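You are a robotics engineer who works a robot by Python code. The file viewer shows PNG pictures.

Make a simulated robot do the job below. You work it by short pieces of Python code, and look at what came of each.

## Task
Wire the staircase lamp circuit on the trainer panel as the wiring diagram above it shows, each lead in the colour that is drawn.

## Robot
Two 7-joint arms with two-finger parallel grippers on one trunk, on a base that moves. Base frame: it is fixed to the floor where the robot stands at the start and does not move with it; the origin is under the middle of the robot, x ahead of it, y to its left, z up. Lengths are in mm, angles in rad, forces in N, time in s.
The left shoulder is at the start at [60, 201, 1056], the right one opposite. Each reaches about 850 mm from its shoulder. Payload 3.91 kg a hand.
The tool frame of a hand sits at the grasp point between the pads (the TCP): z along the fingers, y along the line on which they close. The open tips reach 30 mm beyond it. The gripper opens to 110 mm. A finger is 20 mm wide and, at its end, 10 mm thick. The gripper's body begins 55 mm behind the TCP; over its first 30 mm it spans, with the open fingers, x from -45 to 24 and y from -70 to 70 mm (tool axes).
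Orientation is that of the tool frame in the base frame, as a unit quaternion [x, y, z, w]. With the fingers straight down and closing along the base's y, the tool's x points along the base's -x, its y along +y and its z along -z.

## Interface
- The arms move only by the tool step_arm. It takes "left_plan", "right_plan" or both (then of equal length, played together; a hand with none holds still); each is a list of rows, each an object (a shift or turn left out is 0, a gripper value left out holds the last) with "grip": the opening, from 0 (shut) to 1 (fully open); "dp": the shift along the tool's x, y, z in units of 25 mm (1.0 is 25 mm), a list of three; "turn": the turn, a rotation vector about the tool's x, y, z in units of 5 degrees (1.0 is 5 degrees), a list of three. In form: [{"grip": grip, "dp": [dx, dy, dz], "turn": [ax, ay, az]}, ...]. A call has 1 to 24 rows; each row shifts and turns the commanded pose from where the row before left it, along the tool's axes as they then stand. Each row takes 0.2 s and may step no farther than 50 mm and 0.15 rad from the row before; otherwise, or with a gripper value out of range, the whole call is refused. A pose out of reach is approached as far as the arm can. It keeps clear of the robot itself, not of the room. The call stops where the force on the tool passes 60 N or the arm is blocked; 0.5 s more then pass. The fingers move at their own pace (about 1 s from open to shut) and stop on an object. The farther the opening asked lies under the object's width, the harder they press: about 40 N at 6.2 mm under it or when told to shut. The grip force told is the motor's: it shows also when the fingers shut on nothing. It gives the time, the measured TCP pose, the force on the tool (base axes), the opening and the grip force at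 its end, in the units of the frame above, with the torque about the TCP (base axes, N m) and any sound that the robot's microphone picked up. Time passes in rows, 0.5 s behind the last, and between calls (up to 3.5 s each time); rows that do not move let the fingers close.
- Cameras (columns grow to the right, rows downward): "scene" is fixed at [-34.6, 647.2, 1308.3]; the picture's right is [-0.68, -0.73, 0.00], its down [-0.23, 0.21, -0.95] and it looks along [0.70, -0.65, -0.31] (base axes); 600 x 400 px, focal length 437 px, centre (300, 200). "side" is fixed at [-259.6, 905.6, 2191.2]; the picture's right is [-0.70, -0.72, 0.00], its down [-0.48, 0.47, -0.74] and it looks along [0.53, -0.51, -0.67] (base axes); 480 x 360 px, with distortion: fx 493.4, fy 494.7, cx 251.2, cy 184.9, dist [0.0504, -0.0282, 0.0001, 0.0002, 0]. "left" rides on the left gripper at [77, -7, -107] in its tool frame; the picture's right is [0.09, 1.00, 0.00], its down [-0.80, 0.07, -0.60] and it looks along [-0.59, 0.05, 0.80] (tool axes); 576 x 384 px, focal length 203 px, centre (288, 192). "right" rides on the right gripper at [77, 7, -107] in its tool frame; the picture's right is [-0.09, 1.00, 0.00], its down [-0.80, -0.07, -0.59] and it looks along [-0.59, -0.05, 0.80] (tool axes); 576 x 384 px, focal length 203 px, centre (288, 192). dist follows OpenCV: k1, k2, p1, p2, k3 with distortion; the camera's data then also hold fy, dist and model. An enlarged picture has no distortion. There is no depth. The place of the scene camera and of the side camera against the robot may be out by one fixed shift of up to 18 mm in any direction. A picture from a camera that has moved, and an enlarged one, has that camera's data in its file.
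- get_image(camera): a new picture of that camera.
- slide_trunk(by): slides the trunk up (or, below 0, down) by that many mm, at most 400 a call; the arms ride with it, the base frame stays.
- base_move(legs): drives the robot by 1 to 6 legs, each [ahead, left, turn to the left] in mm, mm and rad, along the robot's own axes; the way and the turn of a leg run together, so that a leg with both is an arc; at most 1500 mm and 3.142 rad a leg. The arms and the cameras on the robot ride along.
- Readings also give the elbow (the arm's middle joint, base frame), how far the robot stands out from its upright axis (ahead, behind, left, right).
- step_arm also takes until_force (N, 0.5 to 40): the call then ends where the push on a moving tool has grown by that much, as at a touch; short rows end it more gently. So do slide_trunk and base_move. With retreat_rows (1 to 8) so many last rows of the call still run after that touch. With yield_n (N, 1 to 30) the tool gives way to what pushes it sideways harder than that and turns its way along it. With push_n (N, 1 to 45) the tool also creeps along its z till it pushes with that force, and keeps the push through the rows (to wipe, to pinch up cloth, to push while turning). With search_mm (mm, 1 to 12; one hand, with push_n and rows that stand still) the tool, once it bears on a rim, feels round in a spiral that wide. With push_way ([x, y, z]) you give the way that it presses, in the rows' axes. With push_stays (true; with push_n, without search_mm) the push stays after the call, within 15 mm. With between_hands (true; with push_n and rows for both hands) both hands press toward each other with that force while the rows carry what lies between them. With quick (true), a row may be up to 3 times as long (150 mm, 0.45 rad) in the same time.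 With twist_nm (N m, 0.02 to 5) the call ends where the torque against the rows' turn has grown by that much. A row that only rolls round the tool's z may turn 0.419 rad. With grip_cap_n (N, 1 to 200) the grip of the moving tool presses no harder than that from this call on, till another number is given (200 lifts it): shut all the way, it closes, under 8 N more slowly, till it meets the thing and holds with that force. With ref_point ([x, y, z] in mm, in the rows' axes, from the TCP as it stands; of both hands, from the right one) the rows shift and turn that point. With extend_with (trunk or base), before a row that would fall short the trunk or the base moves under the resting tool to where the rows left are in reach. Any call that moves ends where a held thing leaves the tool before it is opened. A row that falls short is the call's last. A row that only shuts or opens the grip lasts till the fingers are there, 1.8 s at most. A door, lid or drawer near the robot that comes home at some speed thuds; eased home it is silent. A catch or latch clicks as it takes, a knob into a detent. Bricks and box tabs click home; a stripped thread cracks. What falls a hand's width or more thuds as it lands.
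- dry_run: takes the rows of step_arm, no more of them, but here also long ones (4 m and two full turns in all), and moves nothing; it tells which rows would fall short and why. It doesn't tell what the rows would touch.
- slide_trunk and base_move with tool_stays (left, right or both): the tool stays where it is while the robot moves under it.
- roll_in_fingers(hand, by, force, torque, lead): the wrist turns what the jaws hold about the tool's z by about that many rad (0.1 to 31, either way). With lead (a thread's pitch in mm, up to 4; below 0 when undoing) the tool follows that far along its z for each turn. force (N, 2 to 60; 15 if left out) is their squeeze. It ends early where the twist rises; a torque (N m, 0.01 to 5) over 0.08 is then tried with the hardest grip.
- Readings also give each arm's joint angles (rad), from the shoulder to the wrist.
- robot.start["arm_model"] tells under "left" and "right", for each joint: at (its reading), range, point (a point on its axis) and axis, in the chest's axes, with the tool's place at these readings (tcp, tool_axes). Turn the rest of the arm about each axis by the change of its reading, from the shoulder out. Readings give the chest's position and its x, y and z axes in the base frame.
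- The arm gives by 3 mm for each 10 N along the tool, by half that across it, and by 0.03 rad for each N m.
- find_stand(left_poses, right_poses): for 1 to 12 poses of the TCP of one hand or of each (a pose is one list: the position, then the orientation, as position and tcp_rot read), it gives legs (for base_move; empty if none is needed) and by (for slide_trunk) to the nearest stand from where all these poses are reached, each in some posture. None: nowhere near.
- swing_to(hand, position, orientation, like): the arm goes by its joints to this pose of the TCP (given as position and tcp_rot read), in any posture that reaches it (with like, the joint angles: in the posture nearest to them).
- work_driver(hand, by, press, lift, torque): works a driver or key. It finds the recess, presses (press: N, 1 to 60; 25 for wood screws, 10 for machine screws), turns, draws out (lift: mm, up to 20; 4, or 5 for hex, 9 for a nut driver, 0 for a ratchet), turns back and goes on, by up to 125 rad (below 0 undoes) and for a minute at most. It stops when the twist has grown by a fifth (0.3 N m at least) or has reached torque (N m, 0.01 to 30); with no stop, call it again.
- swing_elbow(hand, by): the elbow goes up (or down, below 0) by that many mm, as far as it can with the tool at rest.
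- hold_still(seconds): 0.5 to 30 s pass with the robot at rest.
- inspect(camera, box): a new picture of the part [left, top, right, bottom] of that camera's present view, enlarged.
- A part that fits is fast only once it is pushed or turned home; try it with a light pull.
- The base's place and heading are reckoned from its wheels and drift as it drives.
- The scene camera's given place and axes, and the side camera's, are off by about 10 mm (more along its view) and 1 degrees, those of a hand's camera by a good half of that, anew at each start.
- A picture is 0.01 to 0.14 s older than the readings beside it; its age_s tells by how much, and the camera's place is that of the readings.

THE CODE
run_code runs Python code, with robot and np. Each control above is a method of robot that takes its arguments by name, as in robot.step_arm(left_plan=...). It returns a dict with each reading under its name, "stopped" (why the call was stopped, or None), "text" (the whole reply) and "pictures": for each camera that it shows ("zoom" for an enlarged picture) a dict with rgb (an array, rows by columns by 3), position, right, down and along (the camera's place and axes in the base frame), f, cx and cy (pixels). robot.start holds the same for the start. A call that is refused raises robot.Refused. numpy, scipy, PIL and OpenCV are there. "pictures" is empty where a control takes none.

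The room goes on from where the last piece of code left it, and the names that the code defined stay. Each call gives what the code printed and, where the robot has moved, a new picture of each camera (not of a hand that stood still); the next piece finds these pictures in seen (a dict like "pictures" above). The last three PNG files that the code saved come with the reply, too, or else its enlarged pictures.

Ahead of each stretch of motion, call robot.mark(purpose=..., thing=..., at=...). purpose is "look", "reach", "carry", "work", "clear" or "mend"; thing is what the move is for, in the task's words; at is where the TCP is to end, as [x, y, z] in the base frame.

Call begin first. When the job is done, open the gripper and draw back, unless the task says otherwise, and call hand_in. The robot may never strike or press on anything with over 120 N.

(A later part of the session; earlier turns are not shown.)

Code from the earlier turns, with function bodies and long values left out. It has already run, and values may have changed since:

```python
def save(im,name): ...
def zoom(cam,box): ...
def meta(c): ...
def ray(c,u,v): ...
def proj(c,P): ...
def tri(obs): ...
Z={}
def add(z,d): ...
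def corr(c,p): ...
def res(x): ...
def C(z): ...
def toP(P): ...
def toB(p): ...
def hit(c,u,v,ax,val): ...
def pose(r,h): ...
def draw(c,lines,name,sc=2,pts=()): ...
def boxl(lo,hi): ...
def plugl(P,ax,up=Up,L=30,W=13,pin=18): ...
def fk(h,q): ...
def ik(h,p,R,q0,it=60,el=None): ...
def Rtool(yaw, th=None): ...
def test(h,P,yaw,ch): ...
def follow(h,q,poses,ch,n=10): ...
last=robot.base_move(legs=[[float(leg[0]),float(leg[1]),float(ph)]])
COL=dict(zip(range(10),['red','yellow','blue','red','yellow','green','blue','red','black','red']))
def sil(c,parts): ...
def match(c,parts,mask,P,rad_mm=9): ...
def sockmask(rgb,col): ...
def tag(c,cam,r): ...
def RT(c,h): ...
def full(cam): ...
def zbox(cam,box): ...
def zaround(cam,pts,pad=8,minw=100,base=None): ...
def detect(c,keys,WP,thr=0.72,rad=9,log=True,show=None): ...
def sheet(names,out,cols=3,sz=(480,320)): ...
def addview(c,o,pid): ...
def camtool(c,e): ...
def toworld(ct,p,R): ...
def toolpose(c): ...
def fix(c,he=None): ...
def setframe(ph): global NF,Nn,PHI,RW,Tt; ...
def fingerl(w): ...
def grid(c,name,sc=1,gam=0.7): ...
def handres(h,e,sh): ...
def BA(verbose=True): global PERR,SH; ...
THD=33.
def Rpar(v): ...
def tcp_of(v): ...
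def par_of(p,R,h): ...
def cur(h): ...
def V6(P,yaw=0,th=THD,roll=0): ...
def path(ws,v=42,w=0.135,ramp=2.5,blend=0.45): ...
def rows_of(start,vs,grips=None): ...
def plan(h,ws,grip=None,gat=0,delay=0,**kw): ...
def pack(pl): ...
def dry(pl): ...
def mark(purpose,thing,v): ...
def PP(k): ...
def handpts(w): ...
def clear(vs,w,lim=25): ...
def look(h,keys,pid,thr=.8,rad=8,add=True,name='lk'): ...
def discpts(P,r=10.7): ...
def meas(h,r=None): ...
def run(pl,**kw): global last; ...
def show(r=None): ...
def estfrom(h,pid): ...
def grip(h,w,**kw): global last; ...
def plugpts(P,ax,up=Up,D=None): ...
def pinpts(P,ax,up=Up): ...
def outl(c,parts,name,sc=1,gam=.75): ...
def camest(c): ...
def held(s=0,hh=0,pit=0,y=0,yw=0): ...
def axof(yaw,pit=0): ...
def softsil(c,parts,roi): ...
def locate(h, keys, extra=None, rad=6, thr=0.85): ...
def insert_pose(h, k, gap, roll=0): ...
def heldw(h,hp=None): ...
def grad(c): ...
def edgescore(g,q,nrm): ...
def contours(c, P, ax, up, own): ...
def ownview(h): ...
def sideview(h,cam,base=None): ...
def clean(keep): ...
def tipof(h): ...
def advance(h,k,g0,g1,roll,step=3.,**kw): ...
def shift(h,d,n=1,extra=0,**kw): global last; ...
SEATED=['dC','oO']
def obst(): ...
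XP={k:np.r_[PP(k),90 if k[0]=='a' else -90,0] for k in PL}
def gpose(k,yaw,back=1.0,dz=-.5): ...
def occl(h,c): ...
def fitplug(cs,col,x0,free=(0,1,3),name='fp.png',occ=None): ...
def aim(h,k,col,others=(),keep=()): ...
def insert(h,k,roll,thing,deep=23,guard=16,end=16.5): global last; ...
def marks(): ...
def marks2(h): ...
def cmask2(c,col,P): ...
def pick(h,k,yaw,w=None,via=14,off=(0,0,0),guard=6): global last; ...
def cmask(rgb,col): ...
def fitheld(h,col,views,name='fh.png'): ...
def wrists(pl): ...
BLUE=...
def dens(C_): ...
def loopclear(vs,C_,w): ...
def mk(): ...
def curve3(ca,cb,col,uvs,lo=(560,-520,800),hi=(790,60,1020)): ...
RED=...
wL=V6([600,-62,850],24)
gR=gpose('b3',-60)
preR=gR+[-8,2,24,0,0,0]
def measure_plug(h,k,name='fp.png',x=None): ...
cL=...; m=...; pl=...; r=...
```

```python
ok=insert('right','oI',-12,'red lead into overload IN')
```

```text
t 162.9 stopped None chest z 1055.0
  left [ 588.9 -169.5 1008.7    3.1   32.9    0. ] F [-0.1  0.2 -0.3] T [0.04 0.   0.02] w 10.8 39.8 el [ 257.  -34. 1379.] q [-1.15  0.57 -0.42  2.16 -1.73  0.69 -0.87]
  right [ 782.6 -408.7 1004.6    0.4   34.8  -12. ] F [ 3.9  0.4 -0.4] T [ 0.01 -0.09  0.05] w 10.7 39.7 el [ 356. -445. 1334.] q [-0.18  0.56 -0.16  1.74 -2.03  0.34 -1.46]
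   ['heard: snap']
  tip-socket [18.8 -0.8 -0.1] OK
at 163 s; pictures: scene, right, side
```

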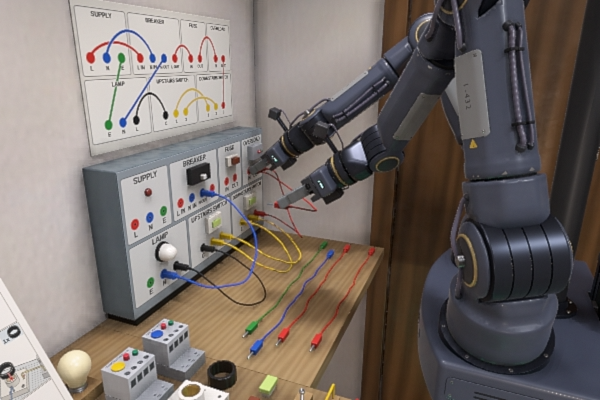

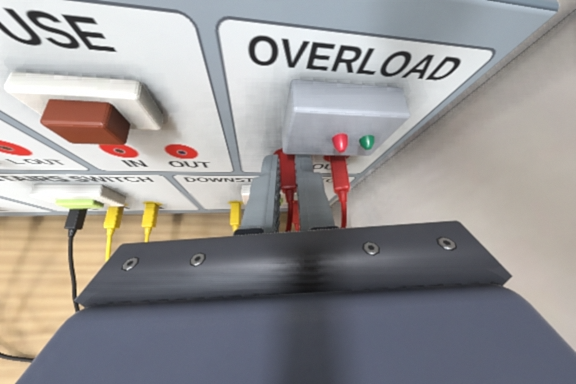

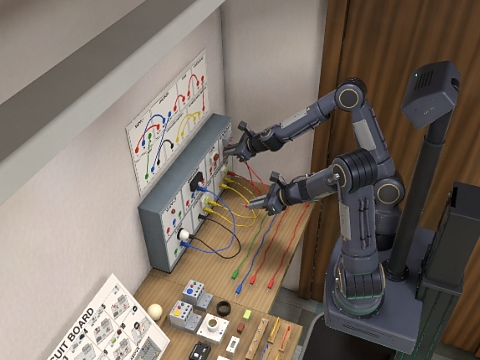

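```python
cR=cur('right'); wR=V6([570,-470,895],-24,THD,-4); iL=insert_pose('left','fO',9,-10)
def mk(): return {'right':plan('right',[cR+[-85,0,45,0,0,0],V6([590,-468,1020],-14,THD,-8),wR],v=38,blend=.45),'left':plan('left',[iL+[-65,15,14,1,0,2],iL+[-22,0,1,0,0,0],iL],v=30,delay=6)}
pl=mk(); m=wrists(pl); r=dry(pl); print(clear(pl['right']['vs'][2:],22),clear(pl['left']['vs'],11),loopclear(pl['left']['vs'],BLUE,11),loopclear(pl['right']['vs'],RED,22))
if m>140 and 'every row' in r['text']:
    mark('clear','red lead',wR); grip('right',21)
    pl=mk(); mark('carry','red lead to fuse OUT',insert_pose('left','fO',-18,-10)); run(pl)
    aim('left','fO','red',['scene'])
```

```text
wrists [278, 265, 246, 231, 224, 221, 215, 205, 196, 192, 187, 181, 180, 184, 195, 206, 211] 
plugs [304, 292, 276, 269, 274, 285, 291, 285, 275, 267, 255, 243, 235, 233, 241, 250, 254]
17 rows: every row is in reach
{} {} [88, 88, 88, 88, 88, 88, 86, 80, 76, 80, 89, 101, 113, 125, 116, 108, 106] [38, 35, 42, 64, 85, 103, 113, 109, 99, 89, 87]
t 164.2 stopped None chest z 1055.0
  left [ 589.5 -169.4 1007.7    3.1   32.7    0. ] F [ 0.1 -0.1 -0.2] T [-0.01  0.02  0.03] w 10.8 39.8 el [ 257.  -34. 1379.] q [-1.15  0.57 -0.42  2.15 -1.73  0.69 -0.87]
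  right [ 778.6 -407.6 1005.6    0.5   34.9  -11.8] F [-0.2 -0.4  0.1] T [0.   0.   0.01] w 20.6 0.0 el [ 356. -446. 1336.] q [-0.19  0.56 -0.16  1.74 -2.03  0.34 -1.47]
t 167.9 stopped None chest z 1053.4
  left [ 752.4 -332.7 1007.3   -0.3   33.5  -10. ] F [-0.5  0.2 -0.1] T [-0.01 -0.01  0.  ] w 10.8 40.1 el [ 367. -126. 1298.] q [-0.88  1.02 -0.25  1.33 -1.38  0.54 -1.27]
  right [ 569.7 -471.6  894.2  -23.8   32.7   -4.1] F [ 0.6 -0.7 -0.1] T [-0.04 -0.02  0.  ] w 20.6 0.1 el [ 364. -471. 1321.] q [-0.04  0.58 -0.12  2.46 -2.58  1.06 -0.43]
located left ['bNI', 'bLO', 'fI', 'fO'] [-1.2  0.1  0.6] [-0.7 -0.4  1.6] rms 0.57 [ 751.6 -332.4 1007.5   -0.3   33.2  -10. ]
left held [ 4.2 -1.1  0.6 -0.  -0.2] score 24.68 tip [ 788.9 -332.6 1006.6] axis [ 1.    -0.     0.006]
  tip-socket fO [-9.4 -0.7  1.4]
at 168 s; pictures: scene, right, left, side, fh.png
```

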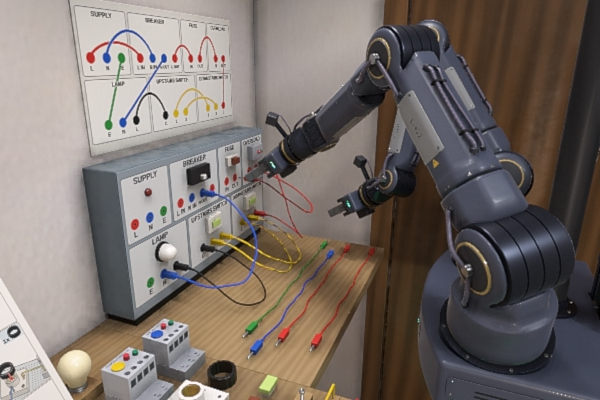

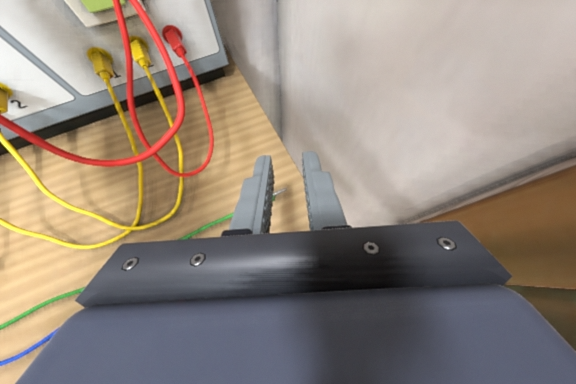

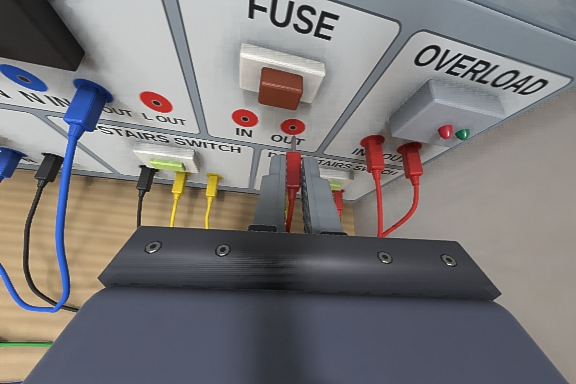

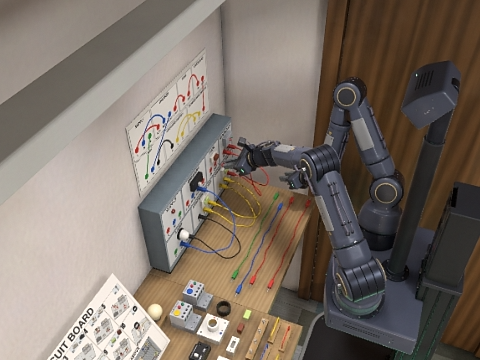

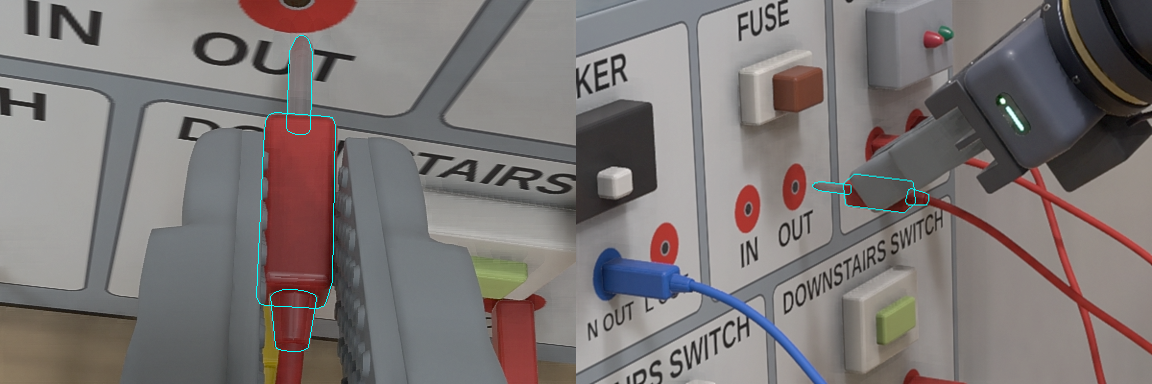

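```python
ok=insert('left','fO',-10,'red lead into fuse OUT')
if ok:
    cL=cur('left'); gL=gpose('a5',74); preL=gL+[-3,-3,28,0,0,0]
    def mk(): return {'left':plan('left',[cL+[-85,8,48,0,0,0],V6([600,-170,1030],15,THD,-3),V6([578,-35,900],60),preL],grip=24,gat=7,v=42,w=.13,blend=.48)}
    pl=mk(); m=wrists(pl); r=dry(pl); print(clear(pl['left']['vs'][2:],22),loopclear(pl['left']['vs']+[gL],BLUE,24))
    if m>150 and 'every row' in r['text']:
        mark('clear','red lead',cL+[-85,8,48,0,0,0]); grip('left',22)
        pl=mk(); mark('reach','green lead (supply E to lamp E)',gL); run(pl)
        measure_plug('left','a5'); Z['s']=zbox('scene',[150,140,390,350]); save(Z['s']['rgb'],'z.png'); clean(['fp.png','z.png'])
```

```text
t 170.5 stopped stopped in row 11 (left hand): the force on the tool changed by as much as was asked; the commanded pose now lies on the row's line, as far along as the tool got chest z 1053.4
  left [ 778.7 -332.8 1006.7    0.5   34.3   -9.9] F [-3.7  1.3  1.2] T [ 0.04 -0.01  0.01] w 10.8 40.2 el [ 386. -120. 1281.] q [-0.81  1.06 -0.2   1.21 -1.3   0.56 -1.4 ]
  right [ 569.9 -471.6  894.2  -23.9   32.7   -4.2] F [-0.6 -0.6  0.2] T [ 0.03 -0.01  0.  ] w 20.6 0.1 el [ 364. -471. 1321.] q [-0.04  0.58 -0.12  2.45 -2.58  1.05 -0.43]
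   ['heard: snap', "stopped in row 11 (left hand): the force on the tool changed by as much as was asked; the commanded pose now lies on the row's line, as far along as the tool got"]
  tip-socket [17.7 -0.7 -0. ] OK
wrists [233, 223, 213, 207, 205, 207, 206, 200, 193, 187, 185, 189, 198, 212, 224, 228] 
plugs [271, 263, 254, 258, 273, 293, 317, 340, 360, 378, 396, 414, 431, 441, 445, 446]
16 rows: every row is in reach
{} [102, 114, 123, 111, 96, 85, 82, 70, 65, 68, 74, 65, 57, 38, 22, 18, 9]
t 171.8 stopped None chest z 1053.4
  left [ 778.6 -333.7 1007.1    0.    33.8  -10.1] F [-0.1 -0.9  0.4] T [-0.01 -0.01  0.01] w 21.8 0.1 el [ 381. -120. 1282.] q [-0.81  1.06 -0.21  1.22 -1.32  0.55 -1.39]
  right [ 569.8 -471.6  894.2  -24.    32.7   -4.2] F [ 0.3 -0.   0.5] T [-0.01  0.02  0.  ] w 20.6 0.0 el [ 364. -471. 1321.] q [-0.04  0.58 -0.12  2.46 -2.58  1.06 -0.43]
t 175.4 stopped None chest z 1053.4
  left [590.  -27.  834.5  74.4  32.9   0.5] F [ 0.5 -0.1  0.1] T [-0.01 -0.01 -0.01] w 23.5 0.1 el [ 402. -152. 1240.] q [-0.79  1.22 -0.4   1.67 -0.95  1.14 -0.55]
  right [ 569.8 -471.6  894.2  -23.9   32.7   -4.2] F [-1.  -0.   0.2] T [-0.02  0.02  0.03] w 20.6 0.1 el [ 364. -471. 1321.] q [-0.04  0.58 -0.12  2.46 -2.58  1.06 -0.43]
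located left ['lE', 'a7', 'a6'] [-0.5 -0.4 -0.4] [-0.2 -0.2  1.6] rms 0.41 [589.9 -26.8 833.9  74.3  32.7   0.4]
plug [593.6 -26.6 806.6  87.3   0. ] score 0.9
  moved by [-0.5 -0.3  0.  -2.7  0. ]
at 175 s; pictures: scene, left, side, fp.png, z.png
```

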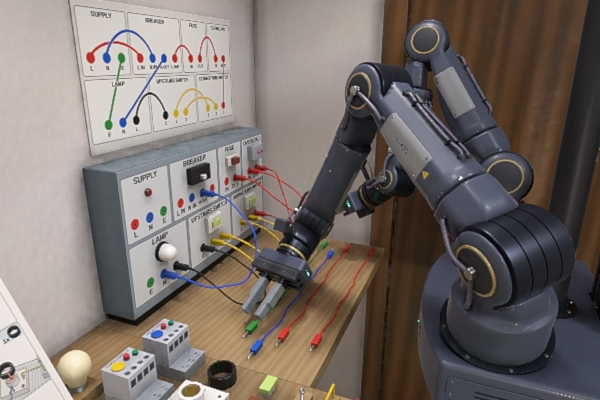

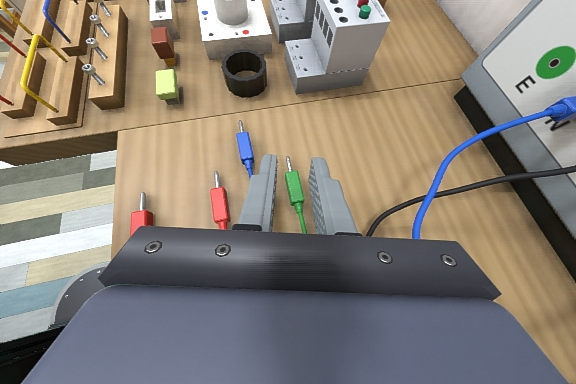

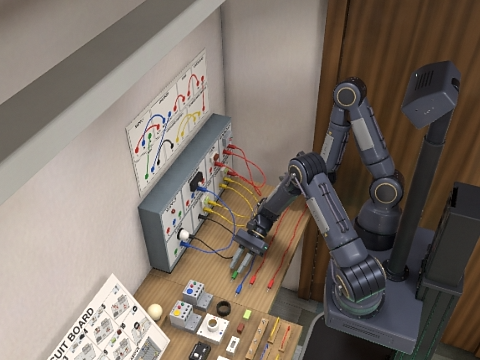

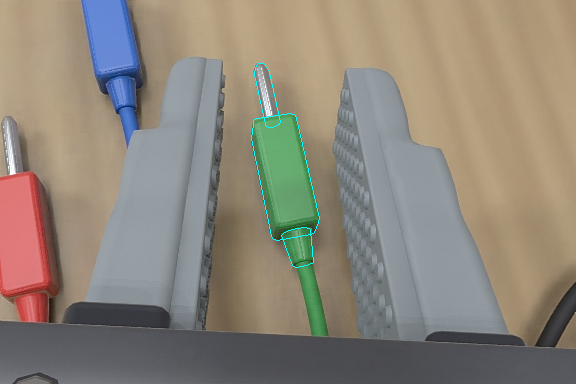

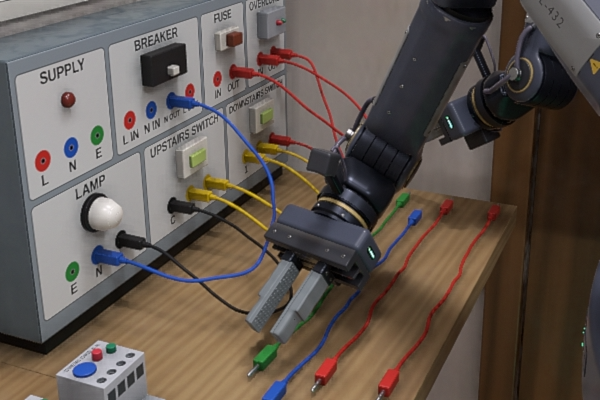

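```python
if pick('left','a5',76):
    cL=cur('left'); wL=V6([580,-68,865],20); gR=gpose('b5',-66); preR=gR+[-3,8,27,0,0,0]
    pl={'left':plan('left',[cL+[-6,-10,38,-8,0,0],wL],v=22,w=.125),'right':plan('right',[preR+[-14,-4,22,8,0,0],preR],grip=26,v=20,w=.11,delay=4)}
    m=wrists(pl); r=dry(pl); print(loopclear(pl['left']['vs'],BLUE,11),loopclear(pl['right']['vs']+[gR],RED,26))
    if m>150 and 'every row' in r['text']:
        mark('reach','green lead, other plug',gR); run(pl); measure_plug('right','b5')
clean(['fp.png','fh.png'])
```

```text
clear {'bench': (1.3, 3)}
t 177.8 stopped None chest z 1053.4
  left [593.2 -28.6 806.7  75.7  33.2  -0.3] F [-1.  -0.2 -1.1] T [-0.02  0.08 -0.03] w 10.5 40.0 el [ 414. -156. 1218.] q [-0.76  1.3  -0.4   1.62 -0.94  1.13 -0.51]
  right [ 569.8 -471.6  894.2  -23.9   32.7   -4.2] F [-0.5  0.4 -0.3] T [ 0.02  0.01 -0.01] w 20.6 0.3 el [ 364. -471. 1321.] q [-0.04  0.58 -0.12  2.46 -2.58  1.06 -0.43]
located left ['a7', 'a6', 'a9'] [ 0.2 -0.7 -0.1] [-0.4  0.2  0.1] rms 0.3 [593.5 -28.1 806.4  75.7  33.2  -0.3]
left held [ 3.  -0.1  0.8  0.1 -0.2] score 15.37 tip [602.3   6.7 806.7] axis [0.244 0.97  0.012]
wrists [239, 228, 213, 205, 198, 186, 171, 163, 164, 165, 166, 172, 174] 
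plugs [451, 446, 438, 432, 425, 417, 406, 396, 386, 378, 373, 372, 372]
13 rows: every row is in reach
[11, 18, 32, 44, 53, 53, 50, 48, 48, 48, 48] [86, 86, 86, 86, 84, 79, 72, 65, 58, 52, 40, 32, 29, 20]
t 180.8 stopped None chest z 1055.0
  left [580.4 -70.6 866.9  20.3  33.   -0.3] F [-0.3 -0.3 -0.2] T [0.05 0.03 0.02] w 10.5 40.1 el [ 325. -159. 1301.] q [-1.04  1.04 -0.55  2.27 -2.1   0.75 -0.01]
  right [ 590.8 -438.5  832.3  -65.9   33.1   -0. ] F [ 0.3  0.2 -0.8] T [0.03 0.02 0.01] w 25.6 0.1 el [ 457. -386. 1248.] q [-0.21  1.    0.02  1.96 -1.66  1.32 -0.33]
located right ['b7'] [ 0.9  0.3 -0.3] [ 0.2 -0.2  0. ] rms 0.4 [ 592.  -437.6  831.6  -65.9   33.     0.1]
plug [ 594.  -442.6  806.5  -79.9    0. ] score 0.86
  moved by [ 0.7  4.4  0.  10.1  0. ]
at 181 s; pictures: scene, right, left, side, fh.png, fp.png
```

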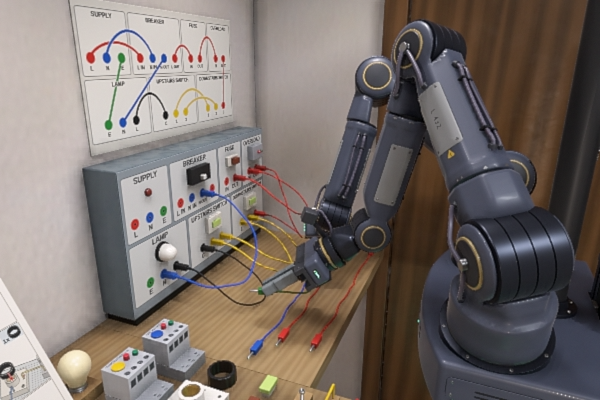

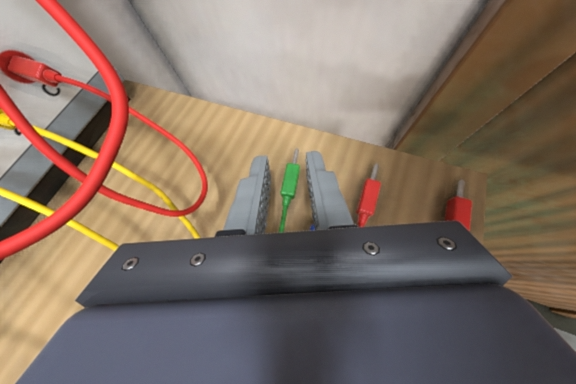

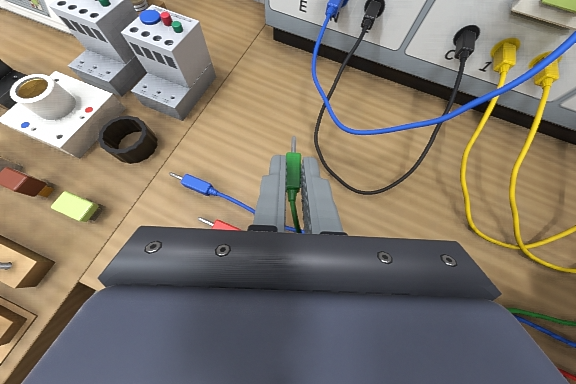

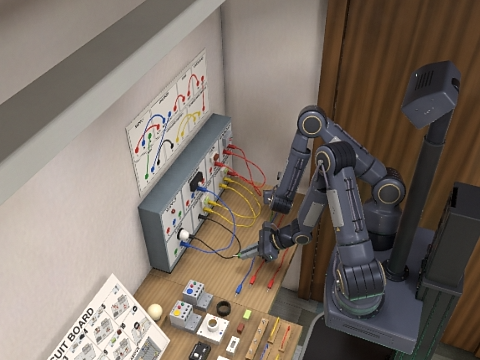

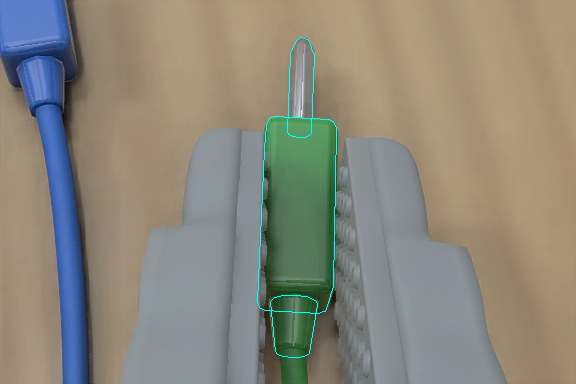

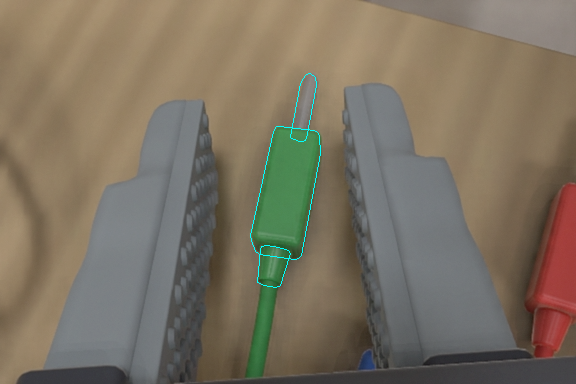

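```python
mark('reach','green lead, other plug',gpose('b5',-68))
if pick('right','b5',-68):
    cR=cur('right'); cL=cur('left'); iL=insert_pose('left','lE',9,0)
    pR=plan('right',[cR+[-16,22,45,6,0,0],V6([565,-330,940],-25),V6([595,-205,1020],-4)],v=26,w=.125,blend=.45)
    pL=plan('left',[V6([585,-50,900],6),V6([640,12,900],2),iL+[-28,2,3,0,0,0],iL],v=20,w=.1,blend=.42)
    pl={'right':pR,'left':pL}; m=wrists(pl); r=dry(pl); print(clear(pL['vs'],11),loopclear(pL['vs'],BLUE,11),loopclear(pR['vs'],BLUE,11))
    if m>150 and 'every row' in r['text']:
        mark('carry','green lead to lamp E',insert_pose('left','lE',-18,0)); run(pl)
        aim('left','lE','green',['scene'])
```

```text
clear {'bench': (1.2, 3)}
t 183.0 stopped None chest z 1055.0
  left [580.4 -70.6 866.9  20.3  33.   -0.3] F [ 0.3  0.9 -0.1] T [ 0.01 -0.    0.04] w 10.5 40.1 el [ 325. -159. 1301.] q [-1.04  1.04 -0.55  2.27 -2.1   0.75 -0.01]
  right [ 592.1 -442.6  805.7  -68.3   33.2   -0.2] F [-0.3 -0.6  0.4] T [ 0.03  0.01 -0.01] w 10.4 39.8 el [ 470. -380. 1225.] q [-0.2   1.08  0.    1.9  -1.66  1.31 -0.3 ]
located right ['b7', 'b9'] [0.1 0.6 0.3] [-0.2  0.3 -0.1] rms 0.29 [ 592.5 -441.   806.   -68.2   33.1   -0. ]
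right held [ 2.6  0.2  0.7 -0.1 -0.4] score 18.81 tip [ 606.  -474.   806.4] axis [ 0.378 -0.926  0.009]
wrists [186, 189, 195, 200, 207, 222, 240, 256, 266, 273, 280, 287, 291, 291, 291] 
plugs [375, 373, 369, 367, 365, 365, 362, 354, 342, 331, 322, 316, 308, 303, 300]
15 rows: every row is in reach
{'bulb': (16.9, 13), 'plug_lN': (17.6, 13)} [49, 52, 60, 63, 67, 71, 68, 59, 50, 41, 33, 30, 30, 29] [122, 131, 147, 153, 157, 159, 156, 155, 154, 137, 120, 105, 96, 94, 94]
t 187.1 stopped None chest z 1055.3
  left [753.7   6.5 874.3  -0.5  33.9  -0. ] F [-0.4  0.6  0. ] T [-0.01  0.02 -0.01] w 10.5 40.2 el [ 423.   97. 1274.] q [-0.02  0.81 -0.02  1.87 -2.81  0.57 -0.56]
  right [ 593.3 -205.  1020.6   -3.8   33.    -0.1] F [-0.5  0.4  0.2] T [ 0.01 -0.   -0.01] w 10.4 40.1 el [ 321. -408. 1360.] q [-0.5   0.49  0.3   2.17 -1.82  1.   -1.01]
located left ['lE'] [-0.5  0.6 -0.4] [-0.   0.2  0.2] rms 0.35 [753.6   7.2 873.7  -0.4  33.8  -0. ]
left held [ 3.2 -0.4  1.6  0.  -0.6] score 20.15 tip [789.8   7.2 873.7] axis [1.    0.003 0.014]
  tip-socket lE [-8.4  2.1 -1.4]
at 187 s; pictures: scene, right, left, side, fh.png
```

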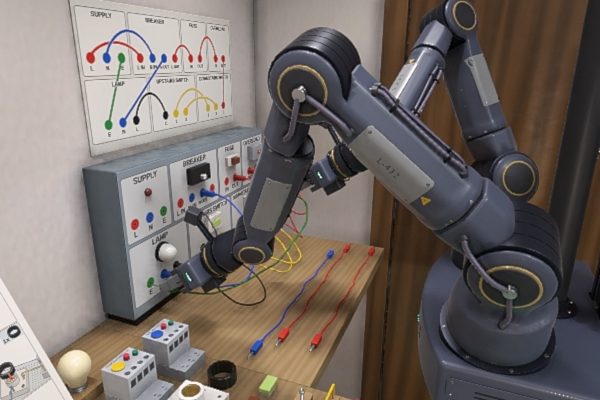

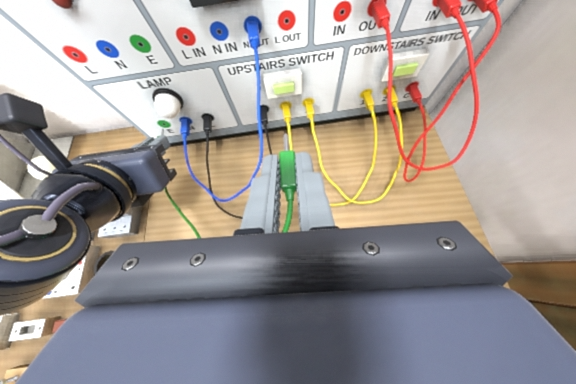

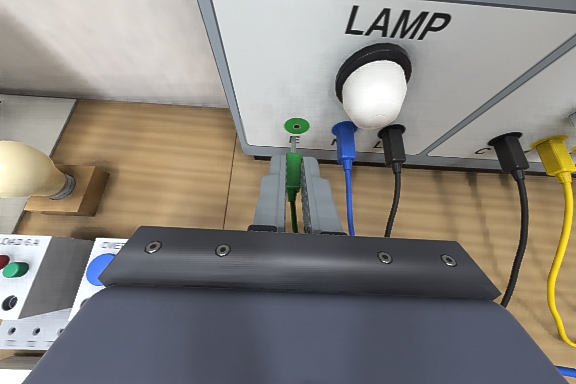

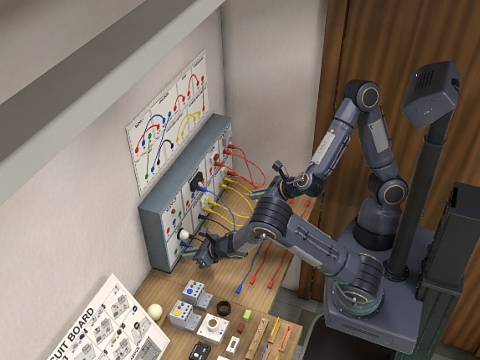

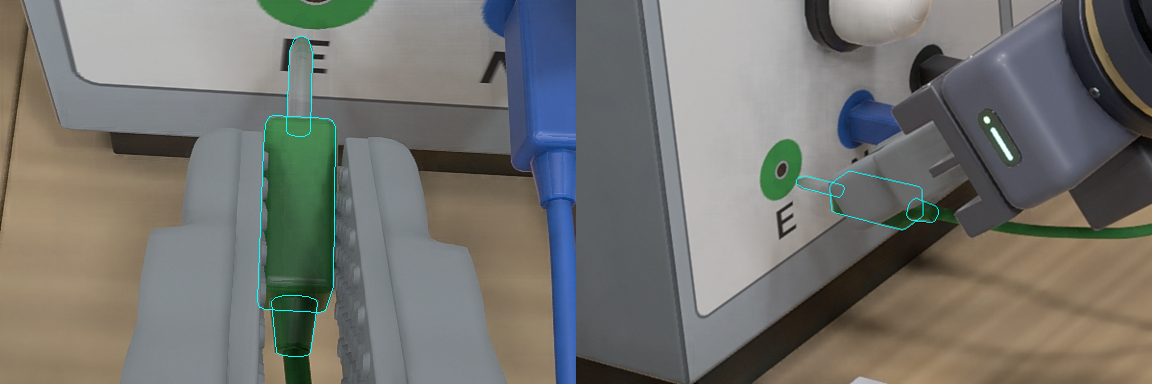

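```python
def insert(h,k,roll,thing,deep=22.5,guard=18,end=16.5):
    global last
    mark('work',thing,insert_pose(h,k,-18,roll))
    gs=[6,3,0,-3,-7,-11,-15,-19,-deep,-deep]
    vs=[insert_pose(h,k,g,roll) for g in gs]+[insert_pose(h,k,-end,roll)]
    r=run({h:dict(vs=vs,rows=rows_of(meas(h),vs))},until_force=guard,retreat_rows=1)
    d=tipof(h)-PP(k); ok='snap' in r['text'] and d[0]>15.5; print('  tip-socket',np.round(d,1),'OK' if ok else 'NOT HOME')
    if ok: SEATED.append(k)
    return ok
ok=insert('left','lE',0,'green lead into lamp E')
if ok:
    cL=cur('left'); wL=V6([565,55,885],25); iR=insert_pose('right','sE',9,8)
    def mk(): return {'left':plan('left',[cL+[-80,4,44,0,0,0],V6([600,45,925],12),wL],v=32,blend=.45),'right':plan('right',[iR+[-70,-20,20,-1,0,-2],iR+[-22,0,1,0,0,0],iR],v=28,delay=5)}
    pl=mk(); m=wrists(pl); r=dry(pl); print(clear(pl['left']['vs'][2:],22),clear(pl['right']['vs'],11),loopclear(pl['right']['vs'],BLUE,11))
    if m>150 and 'every row' in r['text']:
        mark('clear','green lead',wL); grip('left',22)
        pl=mk(); mark('carry','green lead to supply E',insert_pose('right','sE',-18,8)); run(pl)
        aim('right','sE','green',['scene'])
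```

```text
t 189.7 stopped None chest z 1055.2
  left [780.4   4.2 875.2  -0.3  34.4   0.3] F [0.9 1.8 1.4] T [-0.   -0.18  0.14] w 10.5 39.9 el [ 431.   88. 1270.] q [-0.05  0.85 -0.05  1.77 -2.74  0.5  -0.61]
  right [ 595.  -205.6 1019.6   -3.8   33.    -0.1] F [ 0.   0.1 -0.6] T [-0.01 -0.02 -0.01] w 10.4 40.5 el [ 321. -408. 1360.] q [-0.5   0.49  0.3   2.17 -1.82  1.   -1.01]
   ['heard: snap']
  tip-socket [18.4 -0.7 -0.2] OK
wrists [302, 288, 267, 249, 235, 222, 206, 191, 185, 182, 181, 183, 189, 200, 211, 215] 
plugs [311, 297, 277, 263, 257, 255, 250, 248, 246, 239, 230, 225, 226, 234, 244, 248]
16 rows: every row is in reach
{'bulb': (18.7, 0)} {} [94, 94, 94, 94, 94, 90, 82, 72, 63, 62, 71, 85, 97, 83, 77, 76]
t 190.4 stopped None chest z 1055.3
  left [778.    2.9 875.2  -0.6  34.7   0.1] F [ 0.9 -0.7 -1.1] T [ 0.01 -0.05  0.03] w 21.8 0.1 el [ 432.   90. 1269.] q [-0.04  0.84 -0.05  1.78 -2.75  0.5  -0.61]
  right [ 594.3 -205.6 1019.4   -3.8   33.    -0.1] F [ 0.3  0.3 -0.8] T [-0.02  0.04 -0.03] w 10.4 40.2 el [ 321. -408. 1360.] q [-0.5   0.49  0.3   2.17 -1.82  1.   -1.01]
t 194.4 stopped None chest z 1055.3
  left [563.9  56.3 884.4  24.9  32.9  -0. ] F [ 0.2  0.2 -0.7] T [ 0.02 -0.03 -0.01] w 21.8 0.1 el [ 394.   80. 1310.] q [-0.16  0.7  -0.01  2.46 -2.4   1.18 -0.32]
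  right [ 751.3  -51.2 1006.7   -0.1   33.8    8. ] F [0.4 0.6 0.2] T [0.   0.01 0.03] w 10.6 40.3 el [ 425. -315. 1279.] q [-0.51  0.98  0.3   1.4  -1.76  0.84 -1.28]
located right ['sL', 'sN', 'sE', 'bLI', 'bNI', 'bLO'] [ 0.7 -0.1 -0.1] [-0.8 -0.4  0.9] rms 0.26 [ 752.9  -50.  1006.8   -0.2   33.7    8.1]
right held [2.4 0.4 0.5 0.1 0.1] score 24.98 tip [ 788.4  -50.2 1007.1] axis [ 1.    -0.004 -0.004]
  tip-socket sE [-9.8  1.4  2. ]
at 194 s; pictures: scene, right, left, side, fh.png
```

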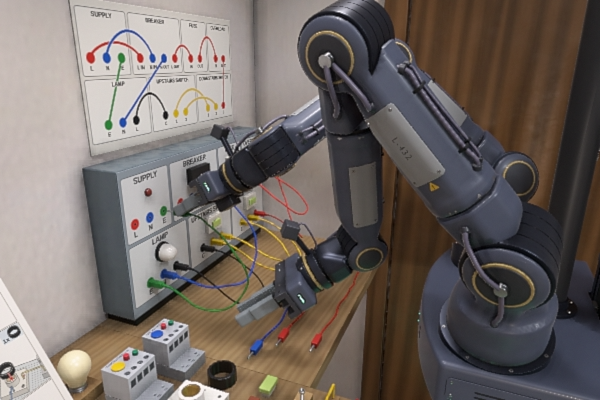

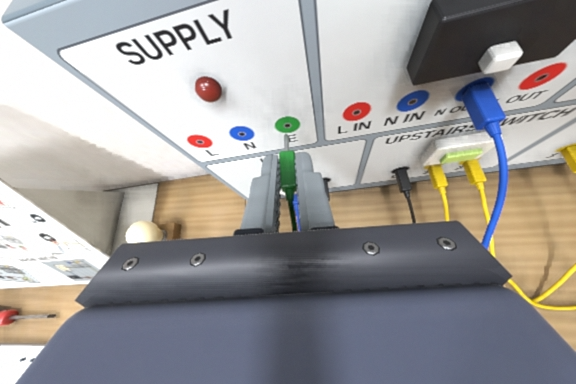

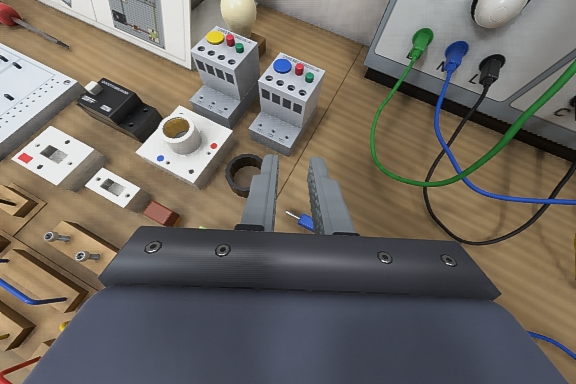

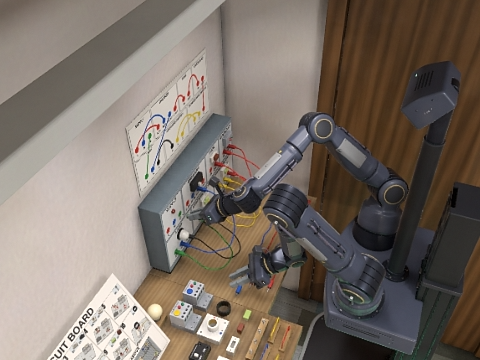

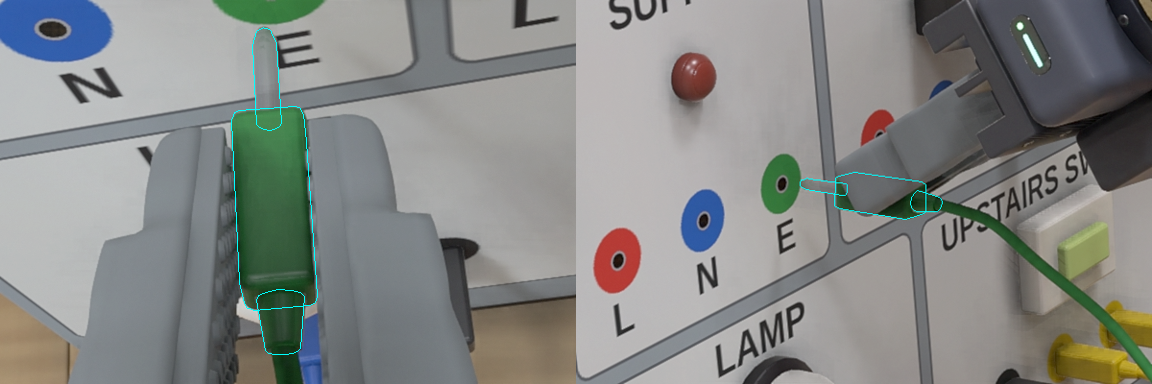

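```python
ok=insert('right','sE',8,'green lead into supply E')
if ok:
    cR=cur('right'); wR=V6([570,-365,915],-25); gL=gpose('a6',80); preL=gL+[-1,-2,28,0,0,0]
    def mk(): return {'right':plan('right',[cR+[-85,-10,48,0,0,0],V6([585,-290,1040],-10,THD,2),wR],v=42,blend=.48),'left':plan('left',[preL+[-2,8,26,-10,0,0],preL],grip=23,v=22,w=.125,delay=5)}
    pl=mk(); m=wrists(pl); r=dry(pl); print(clear(pl['right']['vs'][2:],22),clear(pl['left']['vs'],23),loopclear(pl['right']['vs'],BLUE,22))
    if m>150 and 'every row' in r['text']:
        mark('clear','green lead',wR); grip('right',22)
        pl=mk(); mark('reach','blue lead (supply N to breaker N IN)',gL); run(pl)
        measure_plug('left','a6'); Z['s']=zbox('scene',[120,140,360,350]); save(Z['s']['rgb'],'z.png'); clean(['fp.png','z.png'])
```

```text
t 197.1 stopped None chest z 1055.3
  left [564.5  56.4 884.   24.9  32.9  -0. ] F [-0.6  0.1  0.5] T [ 0.04 -0.02 -0.02] w 21.8 0.0 el [ 394.   80. 1310.] q [-0.16  0.7  -0.01  2.46 -2.4   1.18 -0.32]
  right [ 781.1  -53.8 1004.     0.2   33.2    8.1] F [2.4 1.5 2.7] T [ 0.02 -0.14  0.07] w 10.6 40.0 el [ 433. -310. 1265.] q [-0.49  1.03  0.29  1.3  -1.76  0.8  -1.33]
   ['heard: snap']
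  tip-socket [18.3 -2.3 -0.5] OK
wrists [234, 224, 213, 211, 216, 224, 228, 225, 218, 201, 180, 173, 177, 186, 190] 
plugs [267, 258, 249, 256, 271, 294, 319, 345, 367, 381, 390, 396, 396, 394, 394]
15 rows: every row is in reach
{} {} [73, 82, 96, 75, 67, 78, 91, 115, 142, 163, 173, 175, 176]
t 197.8 stopped None chest z 1055.3
  left [563.9  56.2 884.5  24.9  32.9  -0. ] F [-0.6  0.6  0.1] T [-0.02 -0.   -0.01] w 21.8 0.1 el [ 394.   80. 1310.] q [-0.16  0.7  -0.01  2.46 -2.4   1.18 -0.32]
  right [ 779.6  -52.1 1003.5   -0.1   33.7    7.8] F [ 0.2 -0.5  0.7] T [ 0.03  0.02 -0.01] w 21.6 0.0 el [ 434. -312. 1266.] q [-0.49  1.03  0.29  1.3  -1.74  0.8  -1.35]
t 201.7 stopped None chest z 1055.1
  left [558.   20.9 834.6  80.1  32.8   0.1] F [-0.9 -0.   0.5] T [0.   0.01 0.01] w 22.7 0.0 el [ 465.  -14. 1231.] q [-0.33  1.1   0.11  1.8  -1.32  1.49 -0.28]
  right [ 570.8 -364.5  912.5  -25.2   32.8    0.1] F [-0.5 -0.7 -0.3] T [-0.01 -0.02  0.01] w 21.6 0.1 el [ 377. -423. 1324.] q [-0.26  0.65  0.13  2.4  -2.13  1.19 -0.47]
located left [] [0. 0. 0.] [0. 0. 0.] rms 0.0 [558.8  21.6 834.5  79.9  32.6   0. ]
plug [558.   24.4 806.6  89.8   0. ] score 0.87
  moved by [ 0.4  1.1  0.  -0.2  0. ]
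at 202 s; pictures: scene, right, left, side, fp.png, z.png
```

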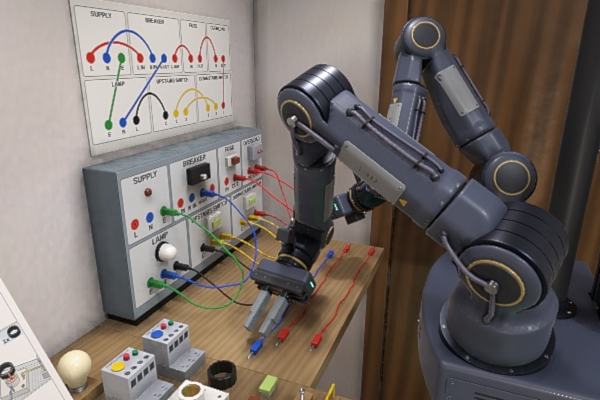

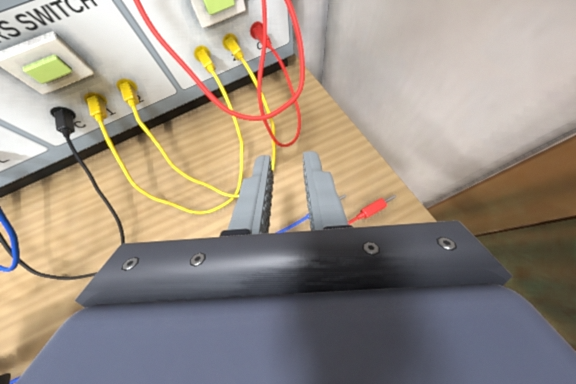

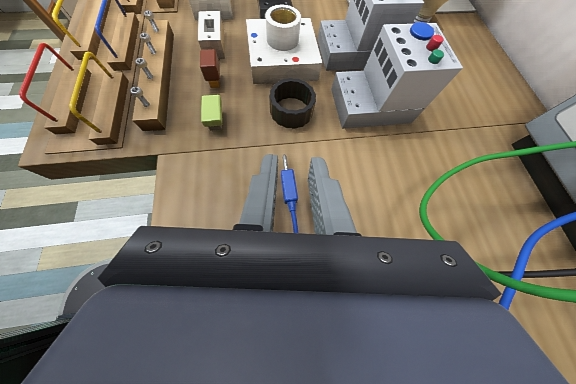

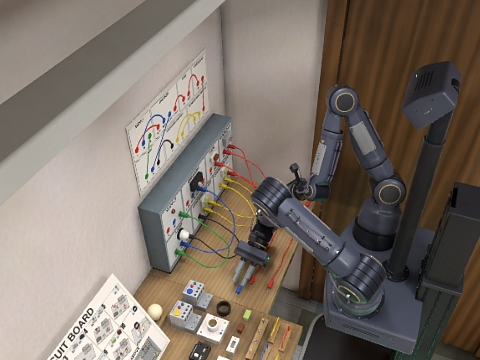

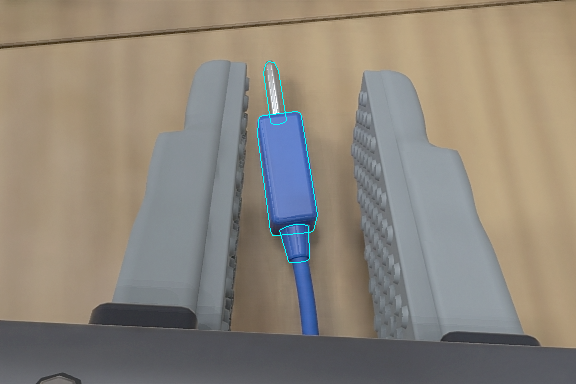

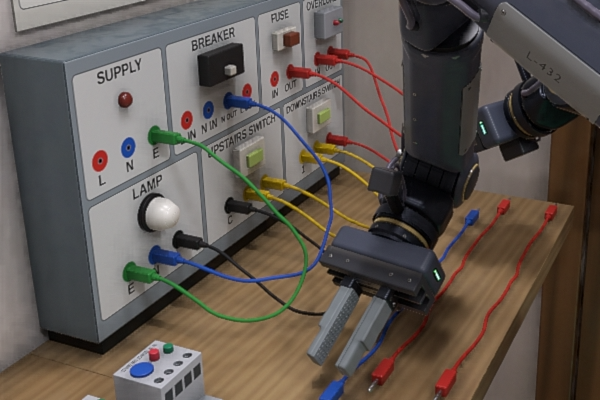

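```python
if pick('left','a6',82):
    cL=cur('left'); wL=V6([562,-32,885],20); gR=gpose('b6',-76); preR=gR+[-2,5,27,0,0,0]
    pl={'left':plan('left',[cL+[-2,-12,42,-10,0,0],wL],v=22,w=.13),'right':plan('right',[preR+[-4,12,32,12,0,0],preR],grip=24,v=22,w=.115,delay=4)}
    m=wrists(pl); r=dry(pl)
    if m>150 and 'every row' in r['text']:
        mark('reach','blue lead, other plug',gR); run(pl); measure_plug('right','b6')
clean(['fp.png','fh.png'])
```

```text
clear {'bench': (1.3, 3)}
t 204.0 stopped None chest z 1055.0
  left [557.1  21.9 805.9  82.3  33.1   0. ] F [ 0.5  0.7 -0.7] T [0.   0.   0.02] w 11.0 39.9 el [ 476.  -23. 1209.] q [-0.31  1.17  0.09  1.76 -1.32  1.47 -0.23]
  right [ 570.8 -364.5  912.5  -25.2   32.8    0.1] F [ 0.3 -0.   0.4] T [-0.04  0.01  0.01] w 21.6 0.0 el [ 377. -423. 1324.] q [-0.26  0.65  0.13  2.4  -2.13  1.19 -0.47]
located left [] [0. 0. 0.] [0. 0. 0.] rms 0.0 [557.2  23.1 806.2  82.3  33.    0. ]
left held [ 2.3  0.4 -0.5  0.2  0.3] score 16.76 tip [562.3  58.1 806.3] axis [ 0.14   0.99  -0.009]
wrists [202, 188, 165, 151, 139, 127, 116, 115, 125, 135, 144, 158, 171, 175] 
plugs [400, 393, 383, 374, 367, 361, 356, 351, 347, 347, 350, 356, 362, 363]
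14 rows: every row is in reach
at 204 s; pictures: scene, left, side, fh.png
```

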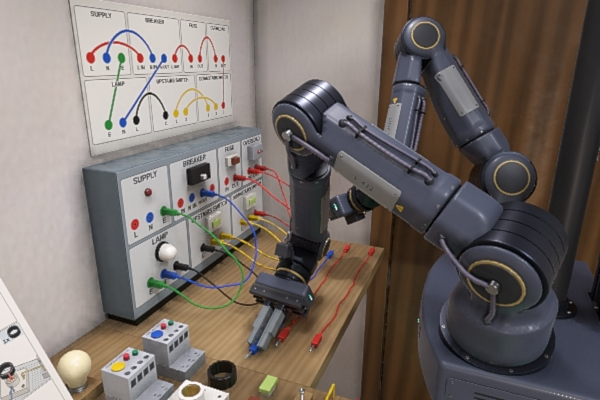

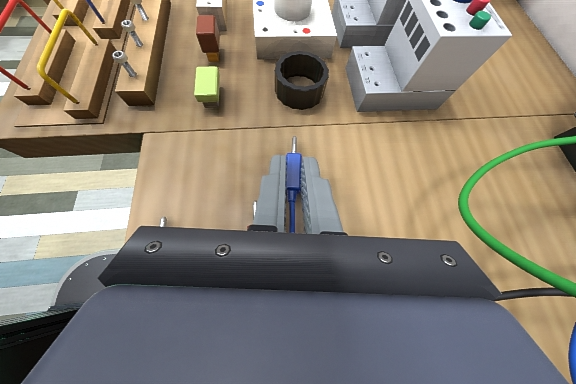

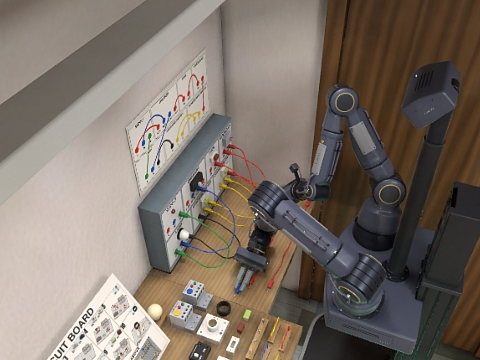

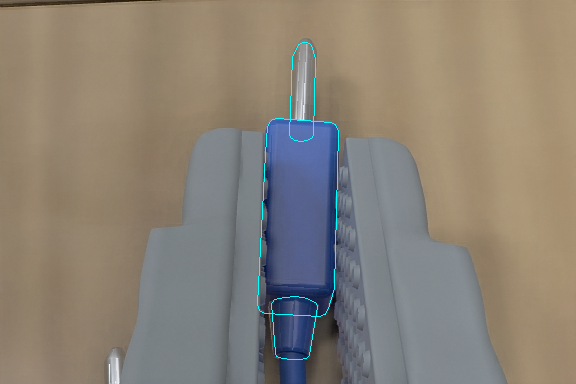

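```python
wL=V6([572,-30,885],10)
for dl in (5,6,7,8):
    pl={'left':plan('left',[cL+[2,-8,36,-26,0,0],wL],v=22,w=.135),'right':plan('right',[preR+[4,2,32,16,0,0],preR],grip=24,v=22,w=.125,delay=dl)}
    m=wrists(pl)
    if m>150: break
r=dry(pl)
if m>150 and 'every row' in r['text']:
    mark('reach','blue lead, other plug',gR); run(pl); measure_plug('right','b6')
clean(['fp.png'])
```

```text
wrists [203, 192, 177, 167, 163, 161, 157, 152, 156, 167, 176, 182, 189, 195, 198] 
plugs [401, 398, 394, 388, 382, 375, 369, 365, 362, 359, 359, 361, 364, 365, 366]
15 rows: every row is in reach
t 207.4 stopped None chest z 1055.5
  left [572.5 -31.5 885.   10.   33.1  -0. ] F [ 0.2 -0.1  0.3] T [-0.    0.02  0.05] w 10.6 39.8 el [ 400.   38. 1313.] q [-0.33  0.75  0.01  2.44 -2.45  1.14 -0.35]
  right [ 556.9 -393.7  835.5  -75.9   33.1   -0.1] F [0.2 0.7 1. ] T [-0.02 -0.02  0.01] w 23.7 0.1 el [ 458. -360. 1238.] q [-0.27  1.06  0.13  1.89 -1.43  1.48 -0.26]
located right ['b7', 'b9'] [-0.1  0.9 -0.1] [ 0.1  0.3 -0.2] rms 0.38 [ 556.3 -391.6  835.4  -75.8   33.1    0.1]
plug [ 559.1 -390.8  806.4  -78.1    0. ] score 0.91
  moved by [ 0.5  6.7  0.  11.9  0. ]
at 207 s; pictures: scene, right, left, side, fp.png
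```

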